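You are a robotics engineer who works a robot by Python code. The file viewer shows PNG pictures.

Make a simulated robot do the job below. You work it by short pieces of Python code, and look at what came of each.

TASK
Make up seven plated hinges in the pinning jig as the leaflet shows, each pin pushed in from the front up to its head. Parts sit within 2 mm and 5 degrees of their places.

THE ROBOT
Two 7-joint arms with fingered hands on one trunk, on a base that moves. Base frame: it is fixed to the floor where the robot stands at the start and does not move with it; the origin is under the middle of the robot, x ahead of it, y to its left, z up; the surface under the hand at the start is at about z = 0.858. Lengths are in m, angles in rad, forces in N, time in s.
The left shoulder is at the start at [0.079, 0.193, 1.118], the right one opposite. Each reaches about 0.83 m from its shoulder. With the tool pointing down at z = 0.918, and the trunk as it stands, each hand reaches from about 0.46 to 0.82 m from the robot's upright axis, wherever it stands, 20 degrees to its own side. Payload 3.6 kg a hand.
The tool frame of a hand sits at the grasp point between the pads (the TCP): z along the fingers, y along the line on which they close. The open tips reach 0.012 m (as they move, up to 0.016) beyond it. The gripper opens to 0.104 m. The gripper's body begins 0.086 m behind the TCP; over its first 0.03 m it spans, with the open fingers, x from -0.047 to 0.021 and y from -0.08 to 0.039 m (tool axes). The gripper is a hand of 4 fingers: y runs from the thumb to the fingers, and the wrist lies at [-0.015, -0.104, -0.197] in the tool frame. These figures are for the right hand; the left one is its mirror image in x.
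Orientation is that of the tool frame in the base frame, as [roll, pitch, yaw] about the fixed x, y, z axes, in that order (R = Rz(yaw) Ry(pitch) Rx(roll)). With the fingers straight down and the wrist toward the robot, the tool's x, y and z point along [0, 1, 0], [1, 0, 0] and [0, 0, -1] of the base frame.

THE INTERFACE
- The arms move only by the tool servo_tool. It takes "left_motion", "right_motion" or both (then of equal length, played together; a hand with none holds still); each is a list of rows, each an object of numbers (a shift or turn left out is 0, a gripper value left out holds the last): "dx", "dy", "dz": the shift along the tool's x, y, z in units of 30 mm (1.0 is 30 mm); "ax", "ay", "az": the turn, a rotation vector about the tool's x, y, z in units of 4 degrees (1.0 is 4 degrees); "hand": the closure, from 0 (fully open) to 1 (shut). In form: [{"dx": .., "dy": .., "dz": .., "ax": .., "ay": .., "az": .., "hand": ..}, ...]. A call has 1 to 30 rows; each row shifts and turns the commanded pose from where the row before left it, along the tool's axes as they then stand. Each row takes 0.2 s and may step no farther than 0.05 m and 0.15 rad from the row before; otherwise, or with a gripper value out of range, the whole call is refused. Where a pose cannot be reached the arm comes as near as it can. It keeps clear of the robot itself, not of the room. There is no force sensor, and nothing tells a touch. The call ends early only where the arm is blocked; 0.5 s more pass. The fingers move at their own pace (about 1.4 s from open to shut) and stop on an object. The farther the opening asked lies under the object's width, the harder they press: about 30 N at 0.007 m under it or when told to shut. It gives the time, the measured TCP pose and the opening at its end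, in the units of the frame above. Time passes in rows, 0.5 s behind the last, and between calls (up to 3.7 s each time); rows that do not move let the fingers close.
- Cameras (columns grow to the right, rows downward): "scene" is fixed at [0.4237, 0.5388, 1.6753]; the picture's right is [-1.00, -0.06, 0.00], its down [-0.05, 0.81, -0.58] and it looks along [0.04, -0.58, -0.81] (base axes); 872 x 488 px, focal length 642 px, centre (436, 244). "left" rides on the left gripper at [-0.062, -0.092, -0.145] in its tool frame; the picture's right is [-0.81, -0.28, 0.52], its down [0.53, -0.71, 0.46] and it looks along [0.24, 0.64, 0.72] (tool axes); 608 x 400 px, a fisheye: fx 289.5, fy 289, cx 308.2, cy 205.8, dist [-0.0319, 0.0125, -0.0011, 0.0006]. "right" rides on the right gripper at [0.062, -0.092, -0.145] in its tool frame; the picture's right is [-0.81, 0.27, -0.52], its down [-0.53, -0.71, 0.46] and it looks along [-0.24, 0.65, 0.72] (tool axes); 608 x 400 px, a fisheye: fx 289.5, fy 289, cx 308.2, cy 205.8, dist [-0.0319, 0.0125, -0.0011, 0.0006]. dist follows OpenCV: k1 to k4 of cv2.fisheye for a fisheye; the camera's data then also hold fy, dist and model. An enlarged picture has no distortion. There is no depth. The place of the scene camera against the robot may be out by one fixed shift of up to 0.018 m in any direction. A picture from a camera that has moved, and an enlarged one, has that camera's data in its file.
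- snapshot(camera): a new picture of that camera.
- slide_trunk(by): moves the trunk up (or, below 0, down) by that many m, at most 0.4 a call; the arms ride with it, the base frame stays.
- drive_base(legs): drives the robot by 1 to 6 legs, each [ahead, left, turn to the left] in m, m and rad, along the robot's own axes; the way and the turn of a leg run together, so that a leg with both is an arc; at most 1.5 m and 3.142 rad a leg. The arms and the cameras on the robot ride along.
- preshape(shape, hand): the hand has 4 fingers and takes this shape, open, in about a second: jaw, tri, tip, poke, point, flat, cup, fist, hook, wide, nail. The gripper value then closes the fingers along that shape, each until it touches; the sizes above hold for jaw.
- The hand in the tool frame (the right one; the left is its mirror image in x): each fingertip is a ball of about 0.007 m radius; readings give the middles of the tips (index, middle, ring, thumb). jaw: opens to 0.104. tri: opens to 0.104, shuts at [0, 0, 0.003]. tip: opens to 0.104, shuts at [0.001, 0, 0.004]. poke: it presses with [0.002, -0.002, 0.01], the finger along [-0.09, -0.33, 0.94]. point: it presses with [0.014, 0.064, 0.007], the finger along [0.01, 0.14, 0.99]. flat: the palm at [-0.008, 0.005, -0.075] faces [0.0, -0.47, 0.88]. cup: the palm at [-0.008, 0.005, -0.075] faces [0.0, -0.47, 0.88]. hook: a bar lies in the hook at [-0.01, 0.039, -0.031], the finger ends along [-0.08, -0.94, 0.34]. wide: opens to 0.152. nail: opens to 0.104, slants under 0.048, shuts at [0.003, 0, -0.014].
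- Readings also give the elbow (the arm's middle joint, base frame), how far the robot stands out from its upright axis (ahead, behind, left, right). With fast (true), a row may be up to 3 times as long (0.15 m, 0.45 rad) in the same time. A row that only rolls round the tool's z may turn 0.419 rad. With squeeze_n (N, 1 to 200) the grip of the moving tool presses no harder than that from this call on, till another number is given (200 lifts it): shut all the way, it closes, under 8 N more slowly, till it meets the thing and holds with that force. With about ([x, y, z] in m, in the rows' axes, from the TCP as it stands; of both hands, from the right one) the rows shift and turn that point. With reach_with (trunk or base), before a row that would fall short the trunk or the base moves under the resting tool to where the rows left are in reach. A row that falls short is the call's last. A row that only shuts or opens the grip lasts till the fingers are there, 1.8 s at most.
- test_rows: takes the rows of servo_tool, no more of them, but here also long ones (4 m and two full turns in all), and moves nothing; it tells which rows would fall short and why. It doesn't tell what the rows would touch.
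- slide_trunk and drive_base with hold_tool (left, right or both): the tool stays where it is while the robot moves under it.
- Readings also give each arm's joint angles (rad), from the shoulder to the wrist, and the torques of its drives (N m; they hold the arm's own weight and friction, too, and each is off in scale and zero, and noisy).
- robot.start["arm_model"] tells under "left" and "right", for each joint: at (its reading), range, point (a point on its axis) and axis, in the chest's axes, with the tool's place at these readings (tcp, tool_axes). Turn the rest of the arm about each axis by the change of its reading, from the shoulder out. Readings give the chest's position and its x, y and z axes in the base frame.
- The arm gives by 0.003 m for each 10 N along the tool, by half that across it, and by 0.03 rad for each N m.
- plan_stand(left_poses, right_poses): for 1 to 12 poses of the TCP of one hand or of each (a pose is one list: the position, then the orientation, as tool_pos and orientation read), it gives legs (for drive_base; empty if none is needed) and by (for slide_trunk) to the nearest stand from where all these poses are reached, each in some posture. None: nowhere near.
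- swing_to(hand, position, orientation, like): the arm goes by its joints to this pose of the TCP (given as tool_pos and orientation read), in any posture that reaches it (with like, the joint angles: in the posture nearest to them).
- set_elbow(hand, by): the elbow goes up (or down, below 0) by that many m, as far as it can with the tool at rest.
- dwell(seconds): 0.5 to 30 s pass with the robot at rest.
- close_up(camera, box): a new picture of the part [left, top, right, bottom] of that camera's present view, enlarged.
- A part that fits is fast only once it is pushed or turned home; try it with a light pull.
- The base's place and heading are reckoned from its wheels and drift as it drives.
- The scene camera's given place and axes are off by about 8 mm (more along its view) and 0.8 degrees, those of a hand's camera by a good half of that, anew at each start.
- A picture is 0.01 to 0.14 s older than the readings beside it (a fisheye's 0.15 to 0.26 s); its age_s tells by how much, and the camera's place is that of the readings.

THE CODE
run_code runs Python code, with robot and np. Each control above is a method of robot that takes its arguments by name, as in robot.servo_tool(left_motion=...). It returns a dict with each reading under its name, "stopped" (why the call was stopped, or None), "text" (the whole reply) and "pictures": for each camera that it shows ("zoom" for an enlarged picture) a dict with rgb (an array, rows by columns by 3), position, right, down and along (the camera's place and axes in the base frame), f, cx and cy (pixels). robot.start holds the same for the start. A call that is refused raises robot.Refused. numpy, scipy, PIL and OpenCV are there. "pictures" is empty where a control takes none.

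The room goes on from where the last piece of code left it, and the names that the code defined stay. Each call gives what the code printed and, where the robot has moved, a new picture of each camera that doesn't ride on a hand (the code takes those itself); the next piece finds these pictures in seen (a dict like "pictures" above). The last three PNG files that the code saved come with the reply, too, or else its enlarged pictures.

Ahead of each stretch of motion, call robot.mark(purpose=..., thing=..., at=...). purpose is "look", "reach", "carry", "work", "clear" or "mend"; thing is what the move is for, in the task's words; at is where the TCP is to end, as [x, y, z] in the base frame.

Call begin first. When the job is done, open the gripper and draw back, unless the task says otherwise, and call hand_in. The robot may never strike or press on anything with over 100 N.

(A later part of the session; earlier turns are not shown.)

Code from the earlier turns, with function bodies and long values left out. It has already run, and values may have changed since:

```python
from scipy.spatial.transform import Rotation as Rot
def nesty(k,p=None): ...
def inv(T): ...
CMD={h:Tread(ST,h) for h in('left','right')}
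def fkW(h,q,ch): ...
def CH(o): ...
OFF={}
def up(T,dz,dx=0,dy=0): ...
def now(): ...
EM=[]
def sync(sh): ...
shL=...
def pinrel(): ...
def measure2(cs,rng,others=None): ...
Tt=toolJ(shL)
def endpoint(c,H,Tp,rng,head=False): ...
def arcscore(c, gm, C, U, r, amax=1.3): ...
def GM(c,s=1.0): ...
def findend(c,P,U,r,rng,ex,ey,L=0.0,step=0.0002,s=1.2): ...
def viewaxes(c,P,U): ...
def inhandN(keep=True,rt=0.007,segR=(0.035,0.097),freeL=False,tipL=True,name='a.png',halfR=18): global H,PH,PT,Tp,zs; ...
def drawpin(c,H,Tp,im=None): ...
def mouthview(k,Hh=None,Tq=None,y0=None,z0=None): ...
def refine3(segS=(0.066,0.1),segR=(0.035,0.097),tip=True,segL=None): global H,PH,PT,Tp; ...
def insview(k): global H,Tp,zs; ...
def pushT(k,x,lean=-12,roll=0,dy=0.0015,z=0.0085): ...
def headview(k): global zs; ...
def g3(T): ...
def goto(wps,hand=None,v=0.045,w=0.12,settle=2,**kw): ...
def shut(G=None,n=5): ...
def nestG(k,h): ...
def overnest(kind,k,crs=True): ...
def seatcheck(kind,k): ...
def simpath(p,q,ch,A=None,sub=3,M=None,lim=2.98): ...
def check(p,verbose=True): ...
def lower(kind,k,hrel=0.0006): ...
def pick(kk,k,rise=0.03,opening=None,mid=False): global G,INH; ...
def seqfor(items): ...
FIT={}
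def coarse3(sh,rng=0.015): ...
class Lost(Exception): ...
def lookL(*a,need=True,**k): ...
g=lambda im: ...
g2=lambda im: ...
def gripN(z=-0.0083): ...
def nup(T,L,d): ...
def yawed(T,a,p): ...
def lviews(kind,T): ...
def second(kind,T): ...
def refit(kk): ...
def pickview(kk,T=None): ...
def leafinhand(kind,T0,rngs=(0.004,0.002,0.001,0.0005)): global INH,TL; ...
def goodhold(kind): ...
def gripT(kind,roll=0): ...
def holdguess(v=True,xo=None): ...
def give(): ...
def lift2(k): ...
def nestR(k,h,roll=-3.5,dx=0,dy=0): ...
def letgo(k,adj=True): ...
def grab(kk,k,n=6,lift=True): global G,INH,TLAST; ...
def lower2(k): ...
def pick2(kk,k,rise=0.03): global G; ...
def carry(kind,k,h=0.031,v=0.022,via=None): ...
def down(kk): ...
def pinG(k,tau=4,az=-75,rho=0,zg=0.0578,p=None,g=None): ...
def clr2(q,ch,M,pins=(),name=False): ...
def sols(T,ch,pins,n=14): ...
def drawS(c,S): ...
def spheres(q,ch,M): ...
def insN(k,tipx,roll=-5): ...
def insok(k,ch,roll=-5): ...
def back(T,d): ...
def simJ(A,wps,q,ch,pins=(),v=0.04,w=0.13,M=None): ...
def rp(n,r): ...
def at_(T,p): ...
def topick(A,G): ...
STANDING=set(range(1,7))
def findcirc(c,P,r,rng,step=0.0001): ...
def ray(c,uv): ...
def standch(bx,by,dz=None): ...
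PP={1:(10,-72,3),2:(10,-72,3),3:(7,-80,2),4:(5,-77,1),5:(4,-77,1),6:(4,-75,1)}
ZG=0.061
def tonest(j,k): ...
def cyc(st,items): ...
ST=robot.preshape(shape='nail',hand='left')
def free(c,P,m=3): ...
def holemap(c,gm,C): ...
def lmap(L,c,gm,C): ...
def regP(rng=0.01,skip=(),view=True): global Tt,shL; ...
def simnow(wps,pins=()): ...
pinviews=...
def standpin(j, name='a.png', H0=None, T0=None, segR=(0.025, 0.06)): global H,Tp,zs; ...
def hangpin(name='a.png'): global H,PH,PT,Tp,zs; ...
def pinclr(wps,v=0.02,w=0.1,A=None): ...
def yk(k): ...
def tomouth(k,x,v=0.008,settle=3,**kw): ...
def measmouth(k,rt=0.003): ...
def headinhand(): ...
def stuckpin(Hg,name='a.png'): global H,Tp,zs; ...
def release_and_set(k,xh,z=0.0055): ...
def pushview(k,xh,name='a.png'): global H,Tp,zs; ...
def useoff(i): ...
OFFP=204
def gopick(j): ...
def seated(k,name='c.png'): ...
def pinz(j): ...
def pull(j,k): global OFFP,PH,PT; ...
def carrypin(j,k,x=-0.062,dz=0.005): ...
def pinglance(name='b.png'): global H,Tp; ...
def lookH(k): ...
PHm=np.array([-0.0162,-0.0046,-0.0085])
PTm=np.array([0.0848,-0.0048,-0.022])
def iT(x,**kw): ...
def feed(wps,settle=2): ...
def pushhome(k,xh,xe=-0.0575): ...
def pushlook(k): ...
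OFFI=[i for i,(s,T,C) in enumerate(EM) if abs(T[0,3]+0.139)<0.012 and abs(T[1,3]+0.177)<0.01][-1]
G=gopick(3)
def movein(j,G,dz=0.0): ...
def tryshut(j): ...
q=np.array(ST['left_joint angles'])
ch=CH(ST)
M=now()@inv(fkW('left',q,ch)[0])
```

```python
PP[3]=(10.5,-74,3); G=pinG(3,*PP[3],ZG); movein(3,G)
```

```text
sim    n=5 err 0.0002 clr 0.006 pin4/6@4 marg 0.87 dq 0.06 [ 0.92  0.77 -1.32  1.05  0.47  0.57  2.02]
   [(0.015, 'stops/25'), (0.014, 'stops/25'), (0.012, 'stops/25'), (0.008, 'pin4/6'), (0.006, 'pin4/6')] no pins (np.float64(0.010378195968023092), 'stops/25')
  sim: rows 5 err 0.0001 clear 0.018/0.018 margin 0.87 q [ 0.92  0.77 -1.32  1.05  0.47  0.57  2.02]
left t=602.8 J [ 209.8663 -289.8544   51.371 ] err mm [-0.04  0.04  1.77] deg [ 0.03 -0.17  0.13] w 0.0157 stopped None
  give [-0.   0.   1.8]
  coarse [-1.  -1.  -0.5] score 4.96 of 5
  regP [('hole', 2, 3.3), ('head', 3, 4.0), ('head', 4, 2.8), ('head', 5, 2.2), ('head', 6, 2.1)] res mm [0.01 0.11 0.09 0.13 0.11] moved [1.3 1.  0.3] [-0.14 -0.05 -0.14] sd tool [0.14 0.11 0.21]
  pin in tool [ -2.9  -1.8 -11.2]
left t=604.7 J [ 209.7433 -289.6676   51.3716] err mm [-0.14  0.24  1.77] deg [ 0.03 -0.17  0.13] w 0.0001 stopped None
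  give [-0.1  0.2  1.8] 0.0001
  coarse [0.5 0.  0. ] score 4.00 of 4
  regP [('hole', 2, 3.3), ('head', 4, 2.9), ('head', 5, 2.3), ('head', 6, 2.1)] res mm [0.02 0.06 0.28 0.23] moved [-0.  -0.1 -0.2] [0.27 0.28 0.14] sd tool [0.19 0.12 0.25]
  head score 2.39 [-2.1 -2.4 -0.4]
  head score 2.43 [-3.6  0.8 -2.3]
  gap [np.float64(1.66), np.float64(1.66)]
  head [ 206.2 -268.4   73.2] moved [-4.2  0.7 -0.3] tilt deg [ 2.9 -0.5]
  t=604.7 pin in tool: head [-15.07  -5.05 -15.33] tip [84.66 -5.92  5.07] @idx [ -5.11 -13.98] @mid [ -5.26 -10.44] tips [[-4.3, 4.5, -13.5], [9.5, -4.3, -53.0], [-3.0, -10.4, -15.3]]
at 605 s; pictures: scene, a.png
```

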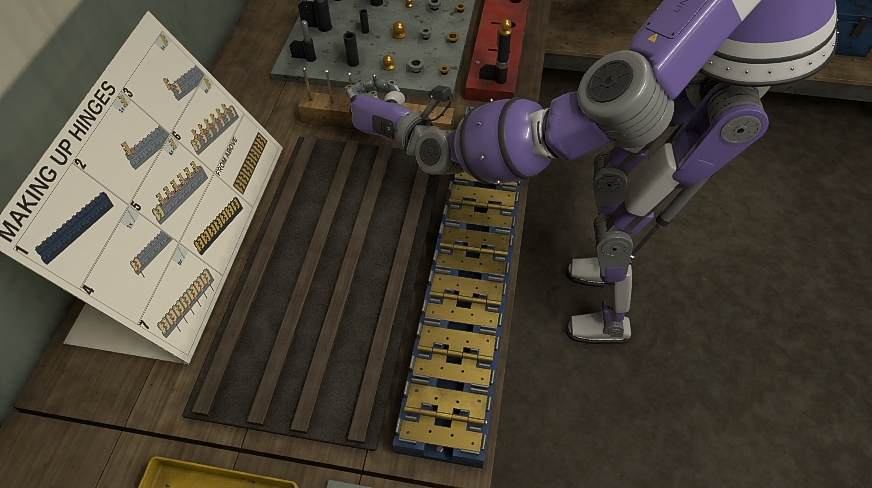

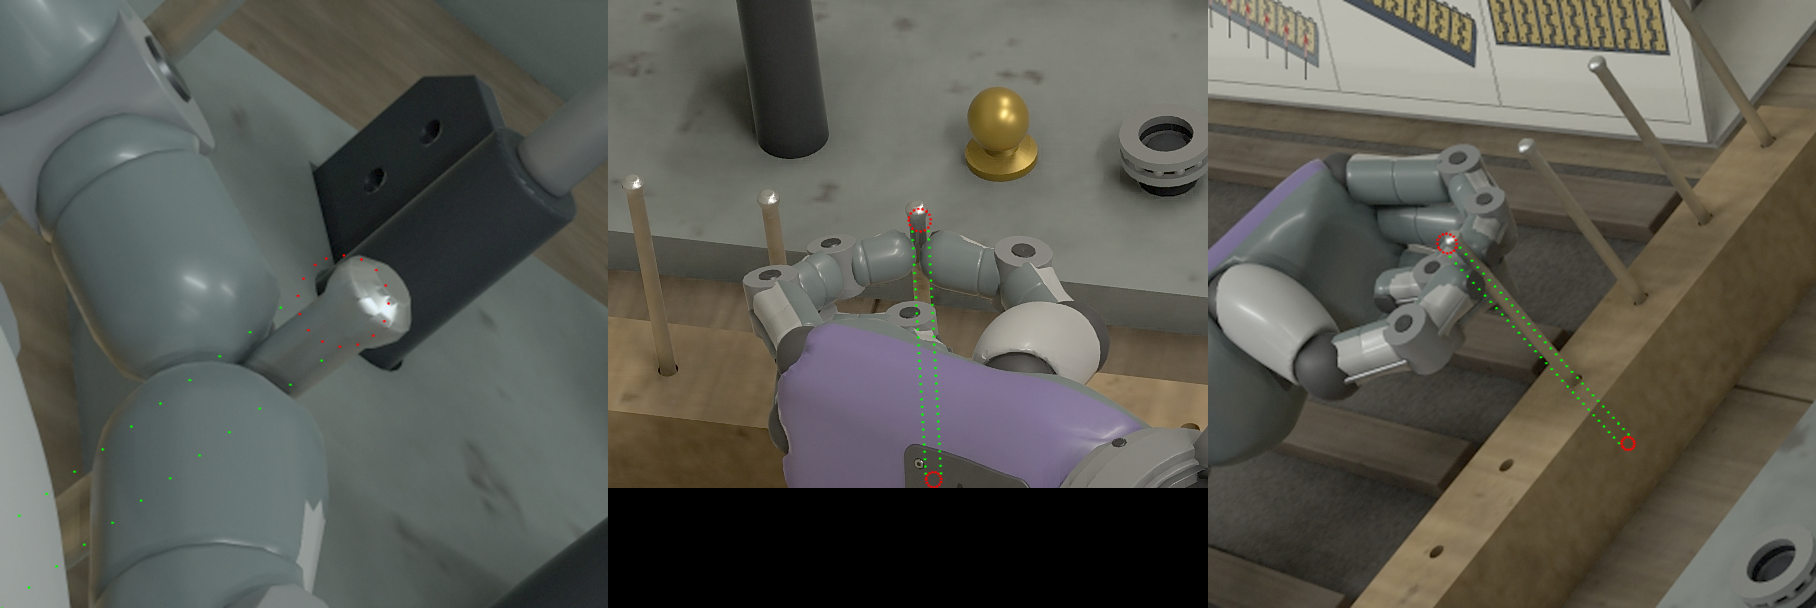

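```python
k=4; pull(3,k)
```

```text
sim    n=9 err 0.0000 clr 0.006 pin4/6@1 marg 0.88 dq 0.04 [ 0.94  0.82 -1.29  1.16  0.54  0.59  2.12]
  sim: rows 9 err 0.0000 clear 0.018/0.018 margin 0.88 q [ 0.94  0.82 -1.29  1.16  0.54  0.59  2.12]
left t=607.0 J [ 210.8698 -290.8453  101.9676] err mm [-1.75 -0.37  0.55] deg [ 0.06 -0.14 -0.09] w 0.0001 stopped None
  give [-1.7 -0.4  0.6] 0.0001
  coarse [-0.  -0.5  0.5] score 2.00 of 2
  regP [('hole', 2, 3.6), ('hole', 3, 3.4)] res mm [0.02 0.03] moved [ 0.1  0.8 -1. ] [-0.01 -0.11 -0.17] sd tool [0.64 0.42 0.73]
  head score 2.38 [-0.5 -0.2 -0.8]
  head score 2.13 [-0.9  2.1 -3. ]
  gap [np.float64(1.46), np.float64(1.46)]
  dir [4. 2.] 1.5967865483126227 1.969353196222985 0.34515833250854794
  pin fit n=19 ends=3 med=0.019 len=101.80 dH [ 1.44 -2.58 -1.05] dT [-1.29  2.03 -1.08]
  t=607.0 pin in tool: head [-14.01  -4.97  -8.25] tip [87.61  0.79 -9.9 ] @idx [-4.66 -8.34] @mid [-3.68 -8.62] tips [[-5.3, 3.9, -13.0], [8.4, -2.9, -56.4], [-1.6, -10.6, -15.7]]
at 607 s; pictures: scene, a.png
```

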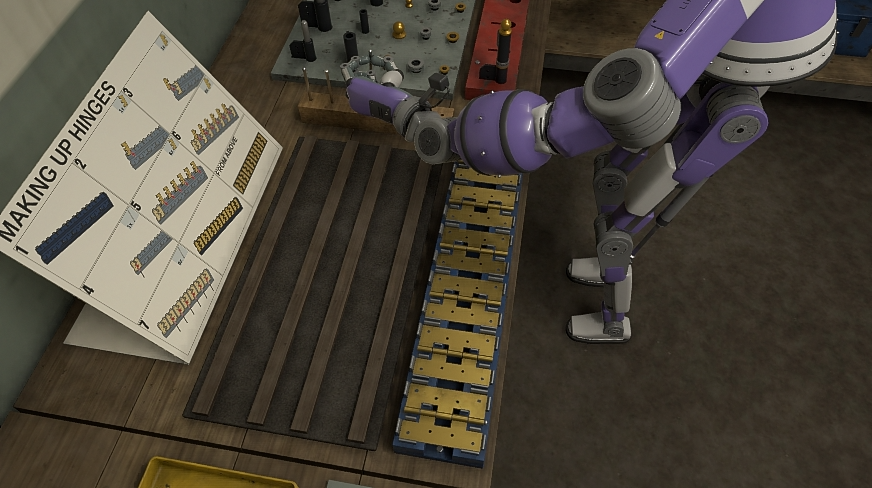

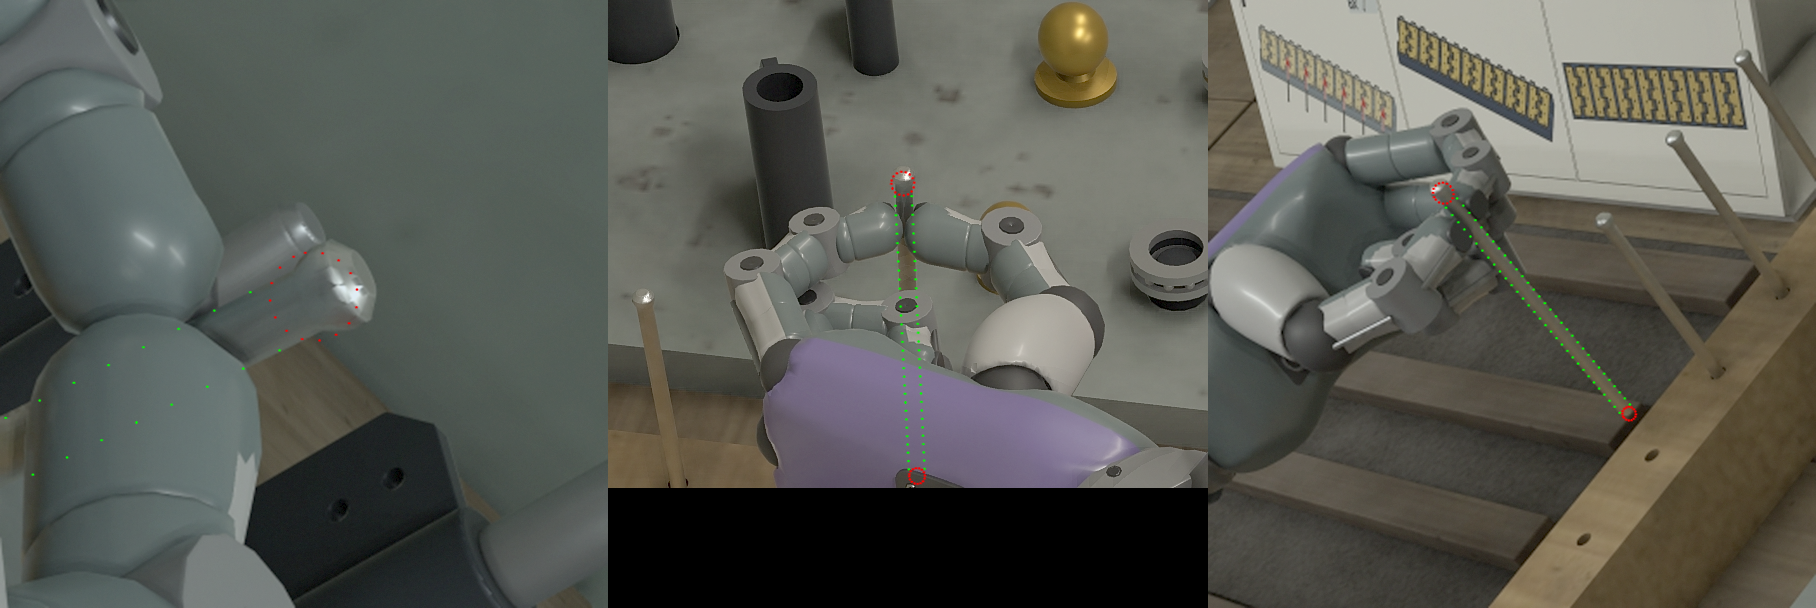

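```python
PH=np.array([-0.0152,-0.005,-0.0087]); PT=np.array([0.086,-0.002,-0.0155])
if carrypin(3,k,x=-0.064,dz=0.005):
    lookH(k); pinglance(); inhandN(freeL=True,rt=0.010); refine3(); mouthview(k)
```

```text
sim    n=21 err 0.0001 clr 0.033 pin4/6@0 marg 0.73 dq 0.09 [ 1.    1.57 -1.63  1.67 -0.74  0.98  1.09]
  pin clearance 0.0153 block @0 of 27
  sim: rows 27 err 0.0002 clear 0.047/0.047 margin 0.72 q [ 1.    1.57 -1.63  1.67 -0.74  0.98  1.09]
left t=613.1 J [-160.7842  -96.6817   -6.1118] err mm [-0.89  0.94 -0.11] deg [ 0.32 -0.2  -0.08] w 0.0001 stopped None
  give [-0.9  0.9 -0.1] 0.0001 [0.92, 1.571, -1.552, 1.669, -0.74, 0.981, 1.084]
  coarse [ 6. -2. -9.]
  fit n=509 holes=2 med=0.091mm d [-7.06  3.44  8.74] [-0.31  2.47 -0.58] sd [0.49 0.12 0.3 ]
  guess [-164.7  -88.2    3.2] [-63.3 -87.1   7.6]
  ends 1.88 2.84 shaft 2.67 len 101.44
  pin fit n=18 ends=2 med=0.031 len=101.69 dH [-0.35  0.66  0.97] dT [ 0.07 -0.19 -0.3 ]
  t=613.1 pin in tool: head [-17.47  -6.83 -11.99] tip [ 83.5   -6.78 -24.07] @idx [ -6.83 -13.06] @mid [ -6.82 -15.13] tips [[-5.3, 3.9, -13.0], [8.4, -2.9, -56.4], [-4.2, -10.6, -14.6]]
  pin J head [-166.91  -86.15    6.44] tip [-65.75 -81.76  15.83]
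  pin fit n=26 ends=2 med=0.035 len=101.41 dH [ 0.2  -0.02  0.04] dT [-0.08 -0.14  0.06]
  t=613.1 pin in tool: head [-17.27  -6.8  -12.03] tip [ 83.42  -6.64 -24.11] @idx [ -6.79 -13.08] @mid [ -6.76 -15.16] tips [[-5.3, 3.9, -13.0], [8.4, -2.9, -56.4], [-4.2, -10.6, -14.6]]
  pin J head [-166.71  -86.17    6.47] tip [-65.83 -81.9   15.89]
at 613 s; pictures: scene, b.png, a.png, c.png
```

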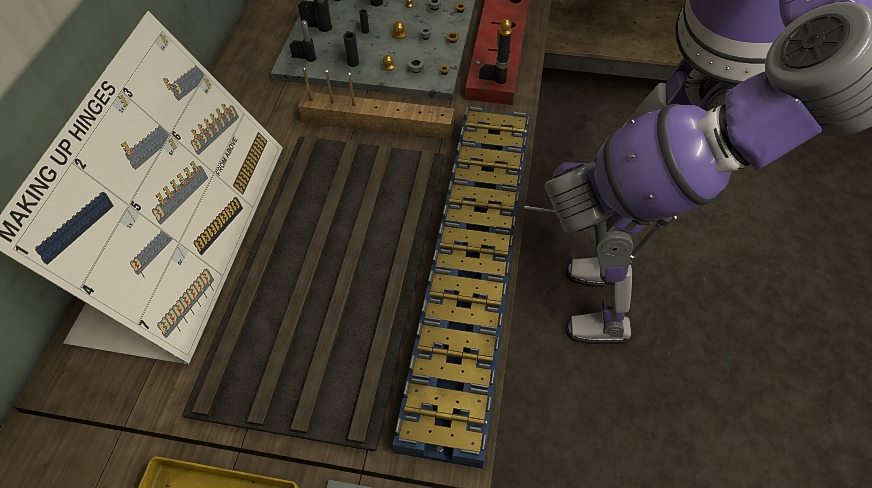

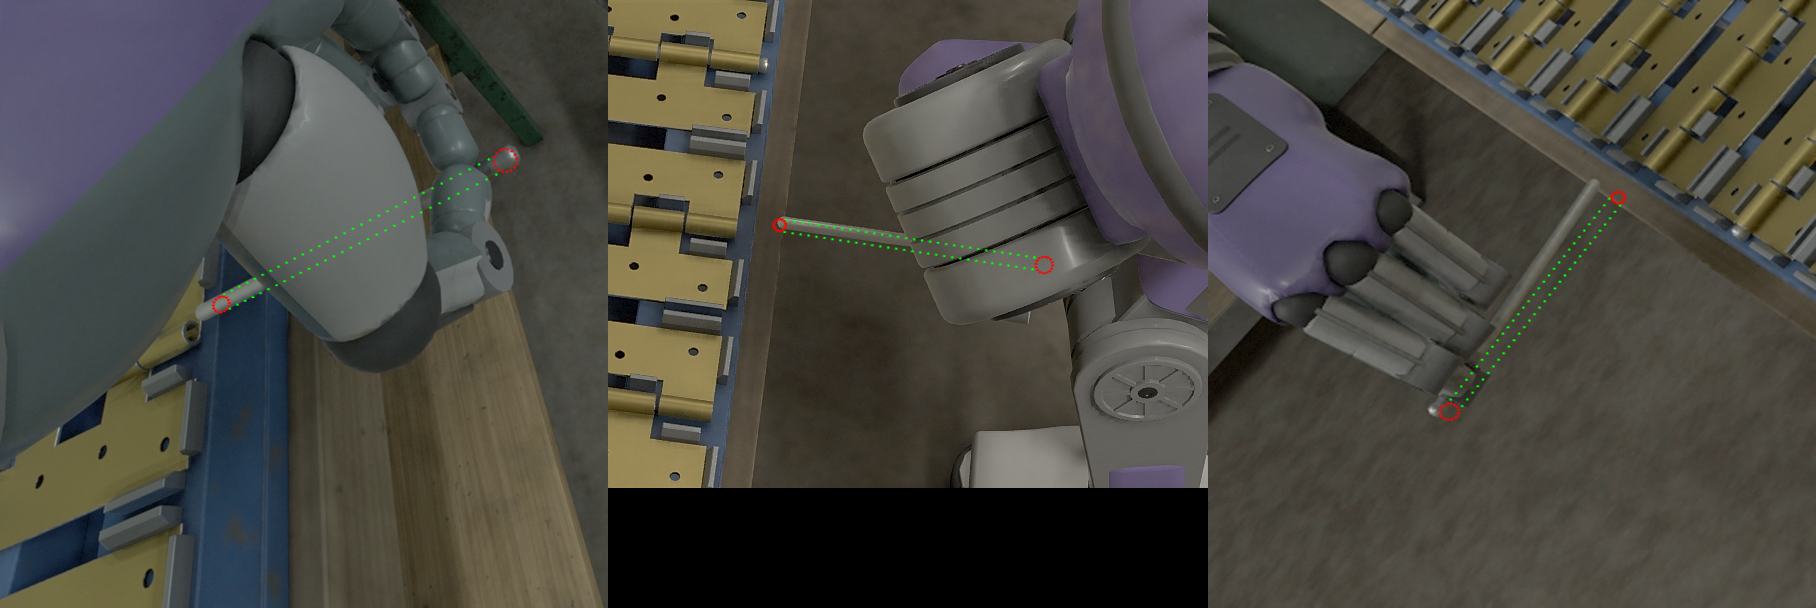

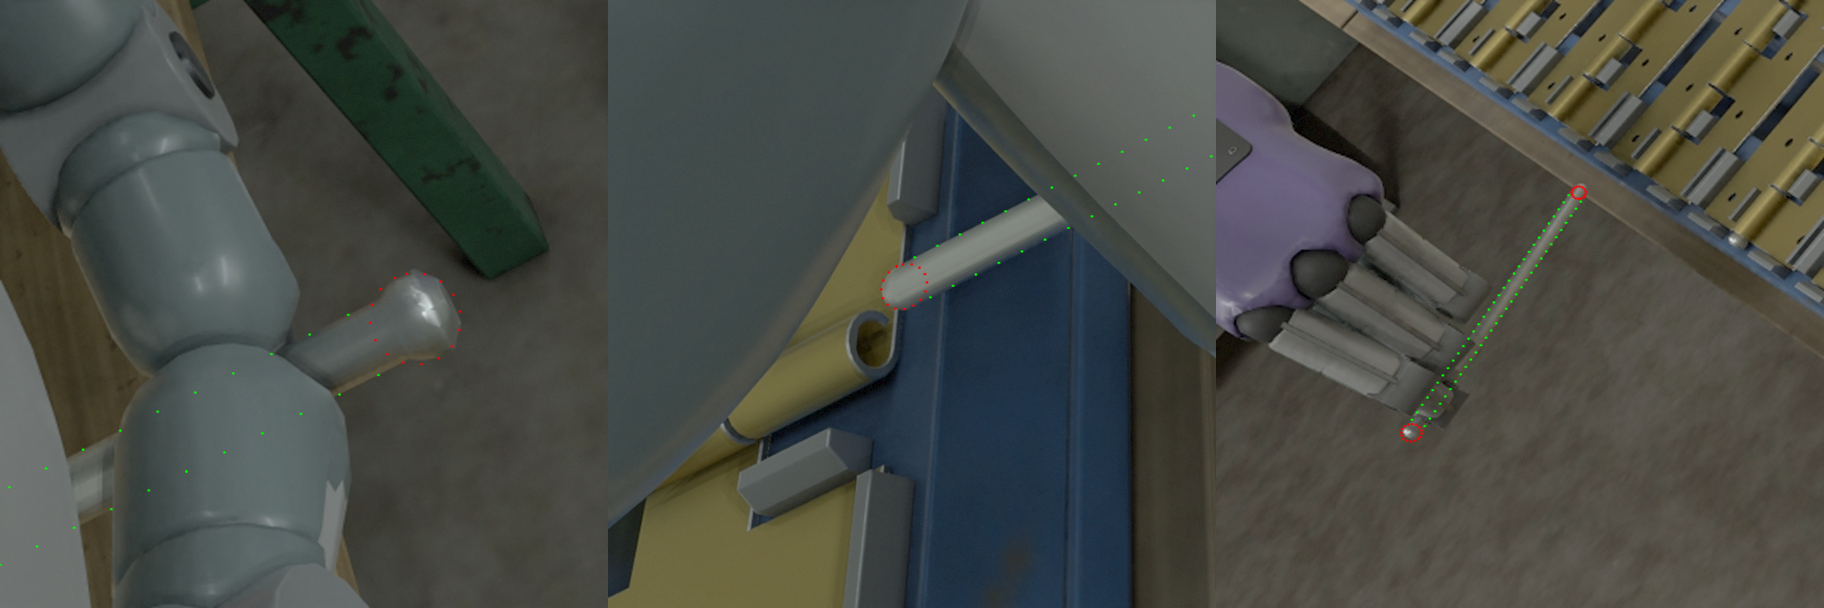

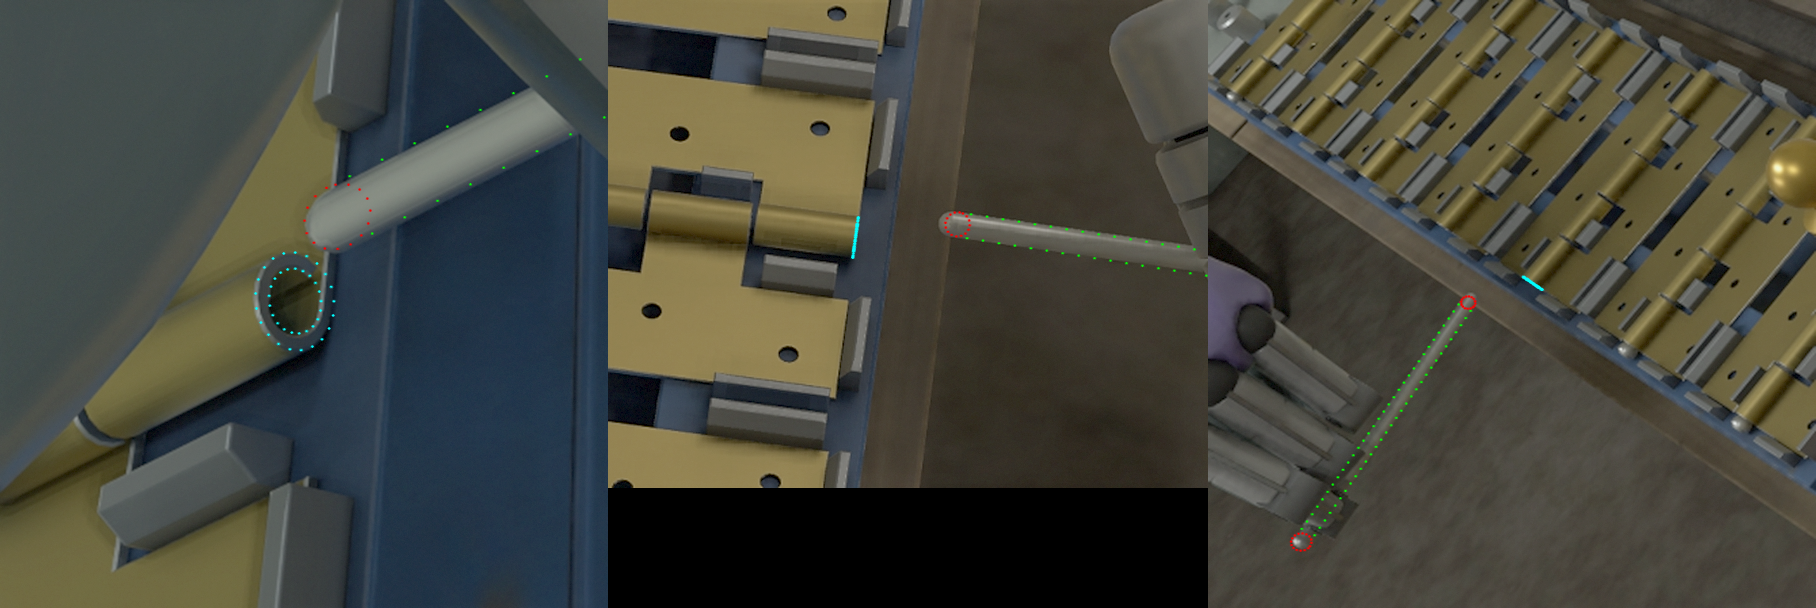

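```python
EM.pop(); useoff(OFFI)
lookL(True,piv=[-0.03,nesty(k),0],rng=0.012)
```

```text
  coarse [  8.  -2. -10.]
  fit n=499 holes=2 med=0.091mm d [-9.15  3.5   9.88] [-0.28  2.31 -0.54] sd [0.47 0.12 0.31]
at 613 s; pictures: 3673_zoom.png, 3674_zoom.png
```

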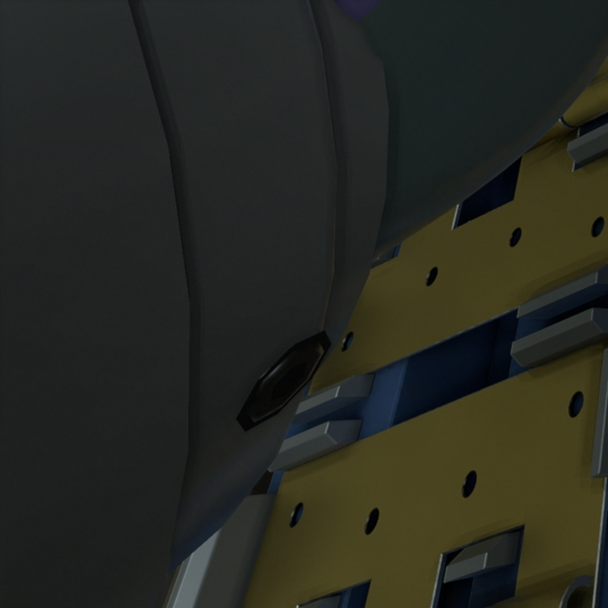

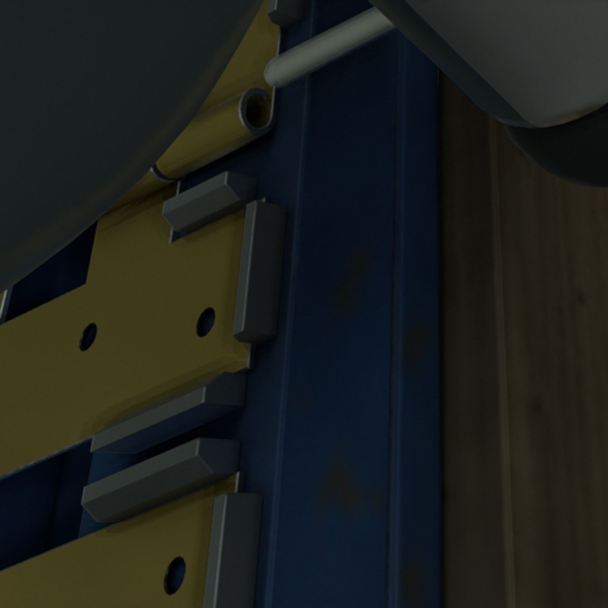

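```python
EM.pop(); useoff(OFFI)
def lookH(k):
    o=OFF['left'].copy(); n0=len(EM); best=None
    for a in (dict(crs=False,rngs=(0.004,0.002,0.001,0.0005)),dict(crs=False),dict(crs=True,rng=0.003),dict(crs=True,rng=0.009)):
        OFF['left']=o.copy(); del EM[n0:]
        try: lookL(piv=[-0.03,nesty(k),0],**a)
        except Lost as e: print('  retry'); continue
        da=np.degrees(Rot.from_matrix(OFF['left'][:3,:3]@o[:3,:3].T).magnitude())
        if FIT['holes']>=4 and FIT['med']<0.075 and da<1.2: print('  hand was off by',np.round((Tt[:3,3]-(inv(o)@CMD['left'])[:3,3])*1000,1),'%.2f deg'%da); return True
    OFF['left']=o; del EM[n0:]; raise Lost('no')
lookH(k)
PH,PT=PHm.copy(),PTm.copy(); inhandN(freeL=True,rt=0.007); refine3(); mouthview(k);
```

```text
fit n=546 holes=7 med=0.062mm d [-0.4   1.67  0.05] [0.03 0.42 0.14] sd [0.29 0.08 0.2 ]
  hand was off by [ 0.4 -1.4 -0.9] 0.45 deg
  ends 1.80 2.91 shaft 2.91 len 101.96
  pin fit n=18 ends=2 med=0.025 len=101.92 dH [-0.01 -0.32 -0.31] dT [-0.11  0.11  0.09]
  t=613.1 pin in tool: head [-16.33  -4.36  -7.84] tip [ 84.39  -6.36 -23.34] @idx [-4.52 -9.05] @mid [ -4.86 -11.71] tips [[-5.3, 3.9, -13.0], [8.4, -2.9, -56.4], [-4.2, -10.6, -14.6]]
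  pin J head [-166.3   -87.39    7.03] tip [-64.92 -81.9   16.02]
  pin fit n=26 ends=3 med=0.030 len=102.01 dH [-0.01  0.    0.05] dT [ 0.08  0.14 -0.08]
  t=613.1 pin in tool: head [-16.35  -4.36  -7.9 ] tip [ 84.47  -6.51 -23.28] @idx [-4.53 -9.09] @mid [ -4.9  -11.73] tips [[-5.3, 3.9, -13.0], [8.4, -2.9, -56.4], [-4.2, -10.6, -14.6]]
  pin J head [-166.31  -87.38    7.08] tip [-64.84 -81.76  15.94]
at 613 s; pictures: a.png, c.png
```

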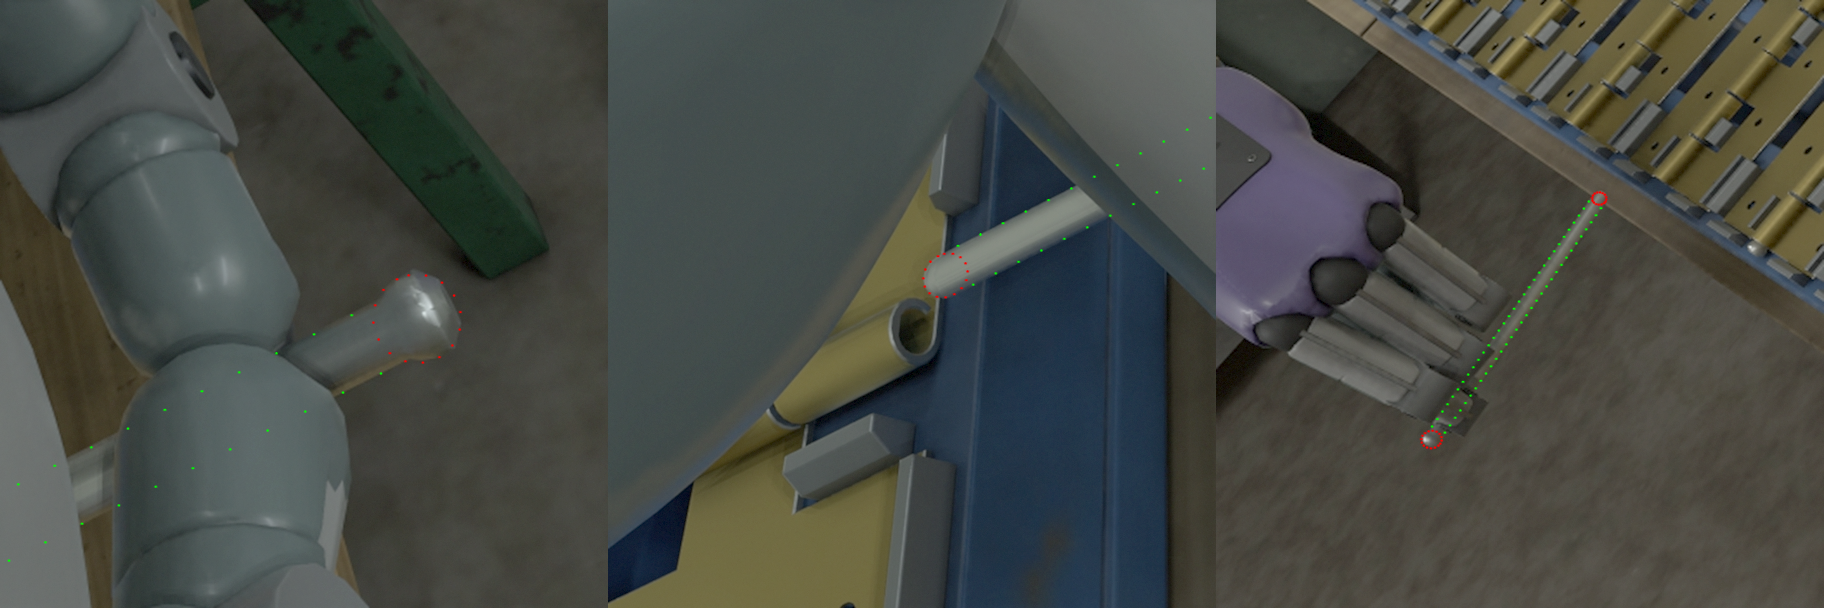

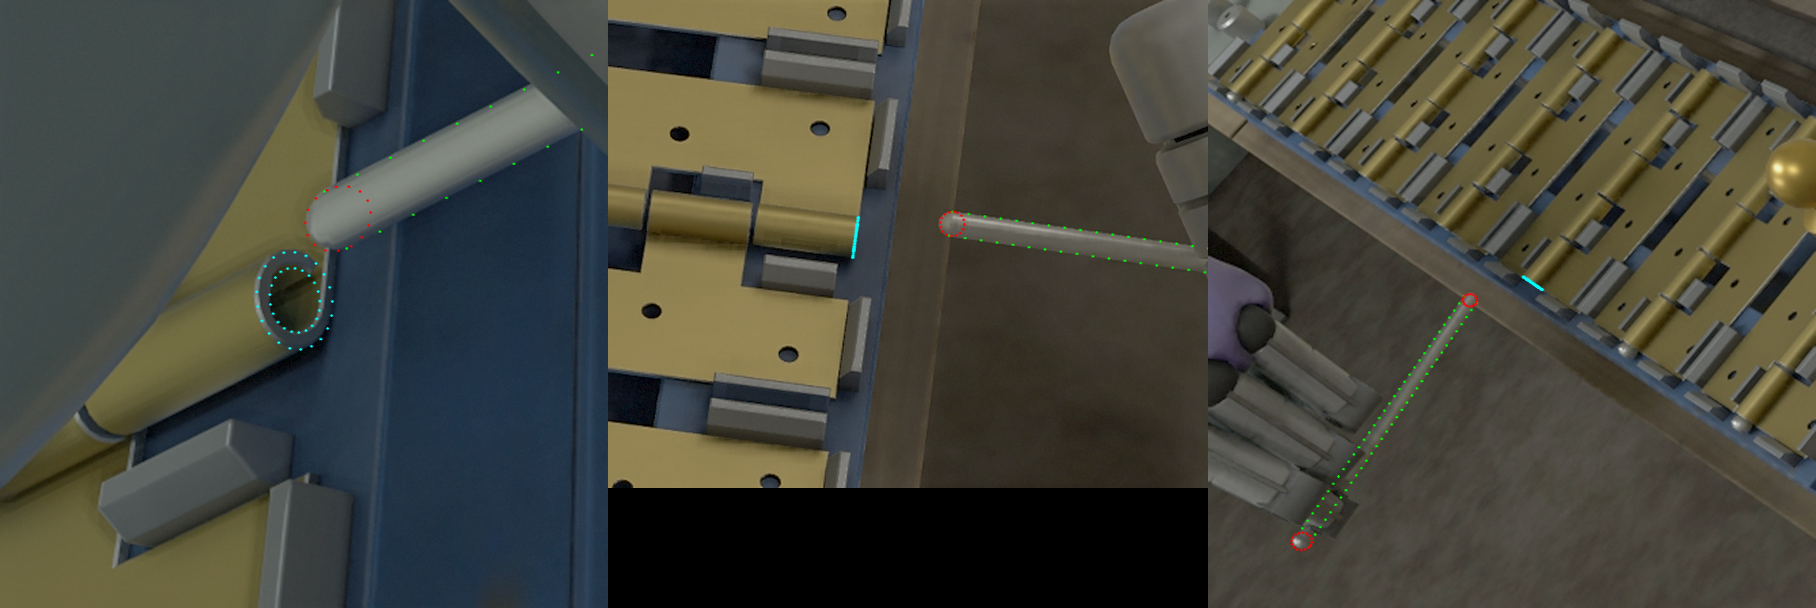

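```python
OFFI=len(EM)-1; PHk,PTk=PH.copy(),PT.copy()
tomouth(k,-0.053,dz=0.0002); measmouth(k)
```

```text
sim: rows 5 err 0.0000 clear 0.130/0.130 margin 0.85 q [ 0.95  1.48 -1.53  1.57 -0.81  1.12  1.17]
left t=614.8 J [-147.665   -98.631    -9.4389] err mm [ 1.66 -2.57  1.09] deg [ 0.   -0.4   0.09] w 0.0001 stopped None
  give [ 1.7 -2.6  1.1] 0.0001
  fit n=444 holes=5 med=0.050mm d [-0.84  1.38 -1.13] [ 0.31  0.27 -0.16] sd [0.32 0.12 0.26]
  ends 1.69 3.52 shaft 2.27 len 100.57
  pin fit n=18 ends=2 med=0.010 len=100.32 dH [ 0.06 -0.63 -0.81] dT [-0.19  0.37  0.51]
  t=614.8 pin in tool: head [-14.86  -4.44  -8.27] tip [ 84.27  -6.45 -23.55] @idx [-4.57 -9.25] @mid [ -4.92 -11.92] tips [[-5.3, 3.9, -13.0], [8.4, -2.9, -56.4], [-4.2, -10.6, -14.6]]
  pin J head [-152.67  -86.94    4.75] tip [-52.35 -86.73   5.39]
  pin fit n=23 ends=3 med=0.018 len=100.39 dH [0.01 0.01 0.02] dT [ 0.08 -0.04  0.01]
  t=614.8 pin in tool: head [-14.86  -4.45  -8.29] tip [ 84.34  -6.41 -23.57] @idx [-4.58 -9.26] @mid [ -4.92 -11.93] tips [[-5.3, 3.9, -13.0], [8.4, -2.9, -56.4], [-4.2, -10.6, -14.6]]
  pin J head [-152.66  -86.92    4.77] tip [-52.27 -86.77   5.39]
  tip off (y,z) mm [-1.45  1.59] head off [-1.6   0.97]
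at 615 s; pictures: scene, a.png, c.png
```

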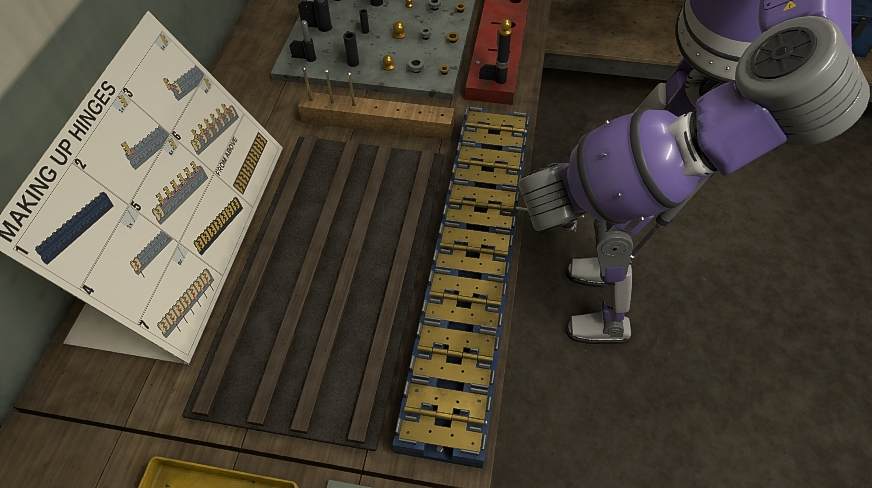

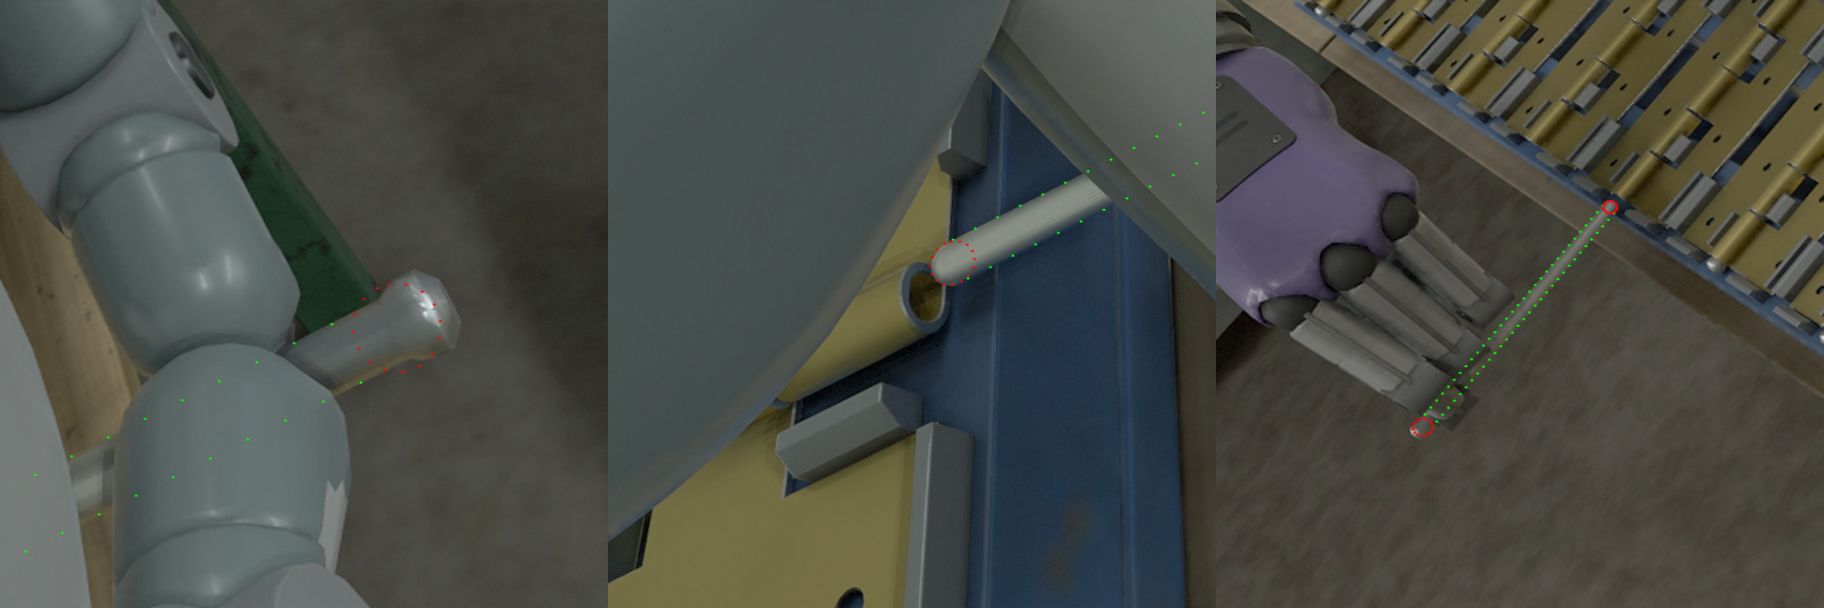

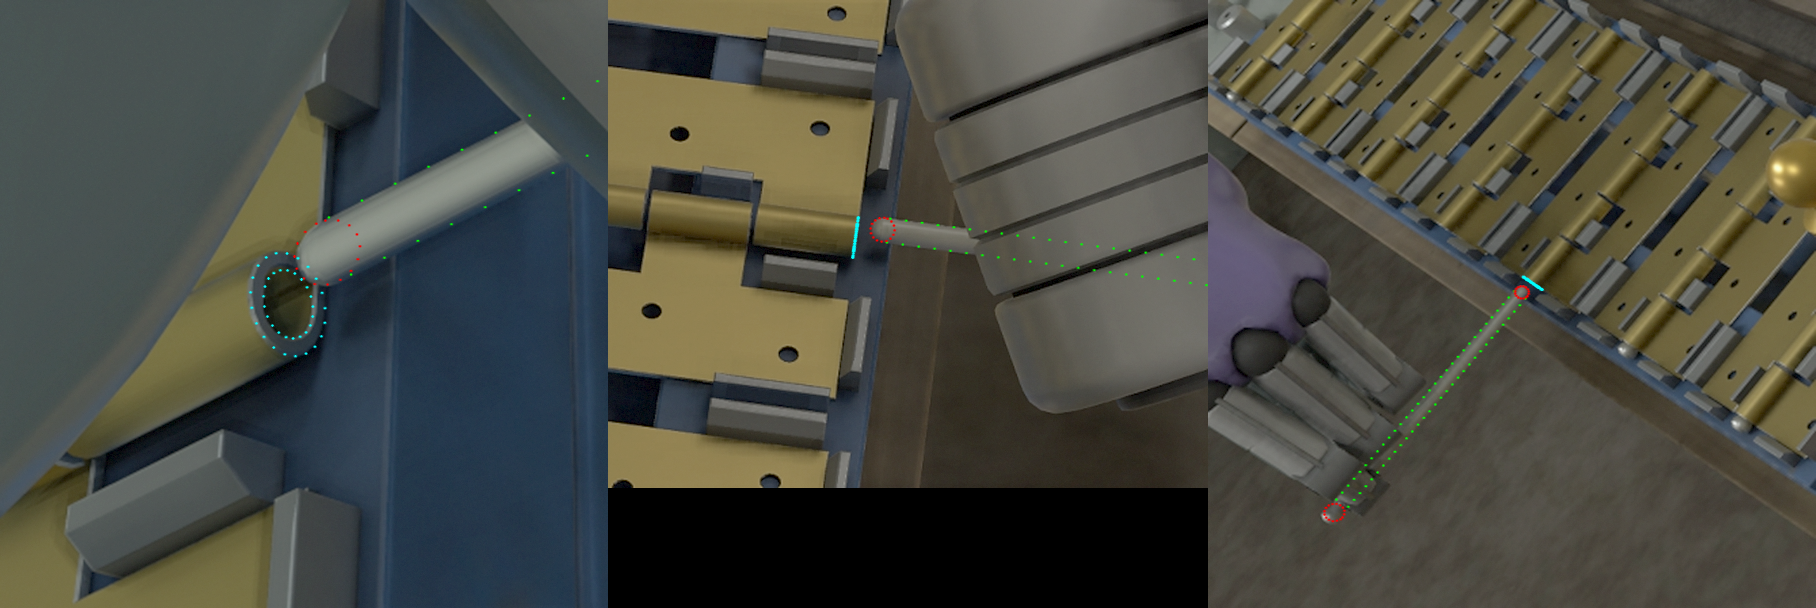

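```python
PH=np.array([-0.0163,-0.0044,-0.008]); PT=np.array([0.0844,-0.0064,-0.0235]); PHk,PTk=PH.copy(),PT.copy()
tomouth(k,-0.0518,dz=0.0001,dy=-0.0002); measmouth(k)
```

```text
sim: rows 1 err 0.0000 clear 0.130/0.130 margin 0.89 q [ 0.95  1.47 -1.52  1.57 -0.82  1.12  1.18]
left t=615.7 J [-149.4486  -95.5189  -10.33  ] err mm [-0.25 -0.69  1.11] deg [ 0.18 -0.21  0.11] w 0.0001 stopped None
  give [-0.2 -0.7  1.1] 0.0001
  fit n=420 holes=7 med=0.060mm d [ 0.99 -0.49  0.44] [-0.05 -0.16 -0.04] sd [0.29 0.11 0.24]
  ends 1.76 3.24 shaft 2.49 len 100.61
  pin fit n=18 ends=2 med=0.028 len=100.30 dH [ 0.14 -0.39 -0.51] dT [-0.16  0.21  0.3 ]
  t=615.7 pin in tool: head [-14.87  -4.47  -8.32] tip [ 84.26  -6.38 -23.46] @idx [-4.59 -9.29] @mid [ -4.92 -11.94] tips [[-5.3, 3.9, -13.0], [8.4, -2.9, -56.4], [-4.2, -10.6, -14.6]]
  pin J head [-153.22  -85.07    3.87] tip [-52.92 -85.07   3.47]
  pin fit n=24 ends=3 med=0.026 len=100.40 dH [-0.    0.07  0.08] dT [ 0.1   0.05 -0.08]
  t=615.7 pin in tool: head [-14.88  -4.52  -8.4 ] tip [ 84.37  -6.44 -23.4 ] @idx [-4.65 -9.37] @mid [ -4.98 -11.98] tips [[-5.3, 3.9, -13.0], [8.4, -2.9, -56.4], [-4.2, -10.6, -14.6]]
  pin J head [-153.22  -85.01    3.95] tip [-52.83 -85.01   3.39]
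  tip off (y,z) mm [ 0.31 -0.41] head off [0.32 0.15]
at 616 s; pictures: scene, a.png, c.png
```

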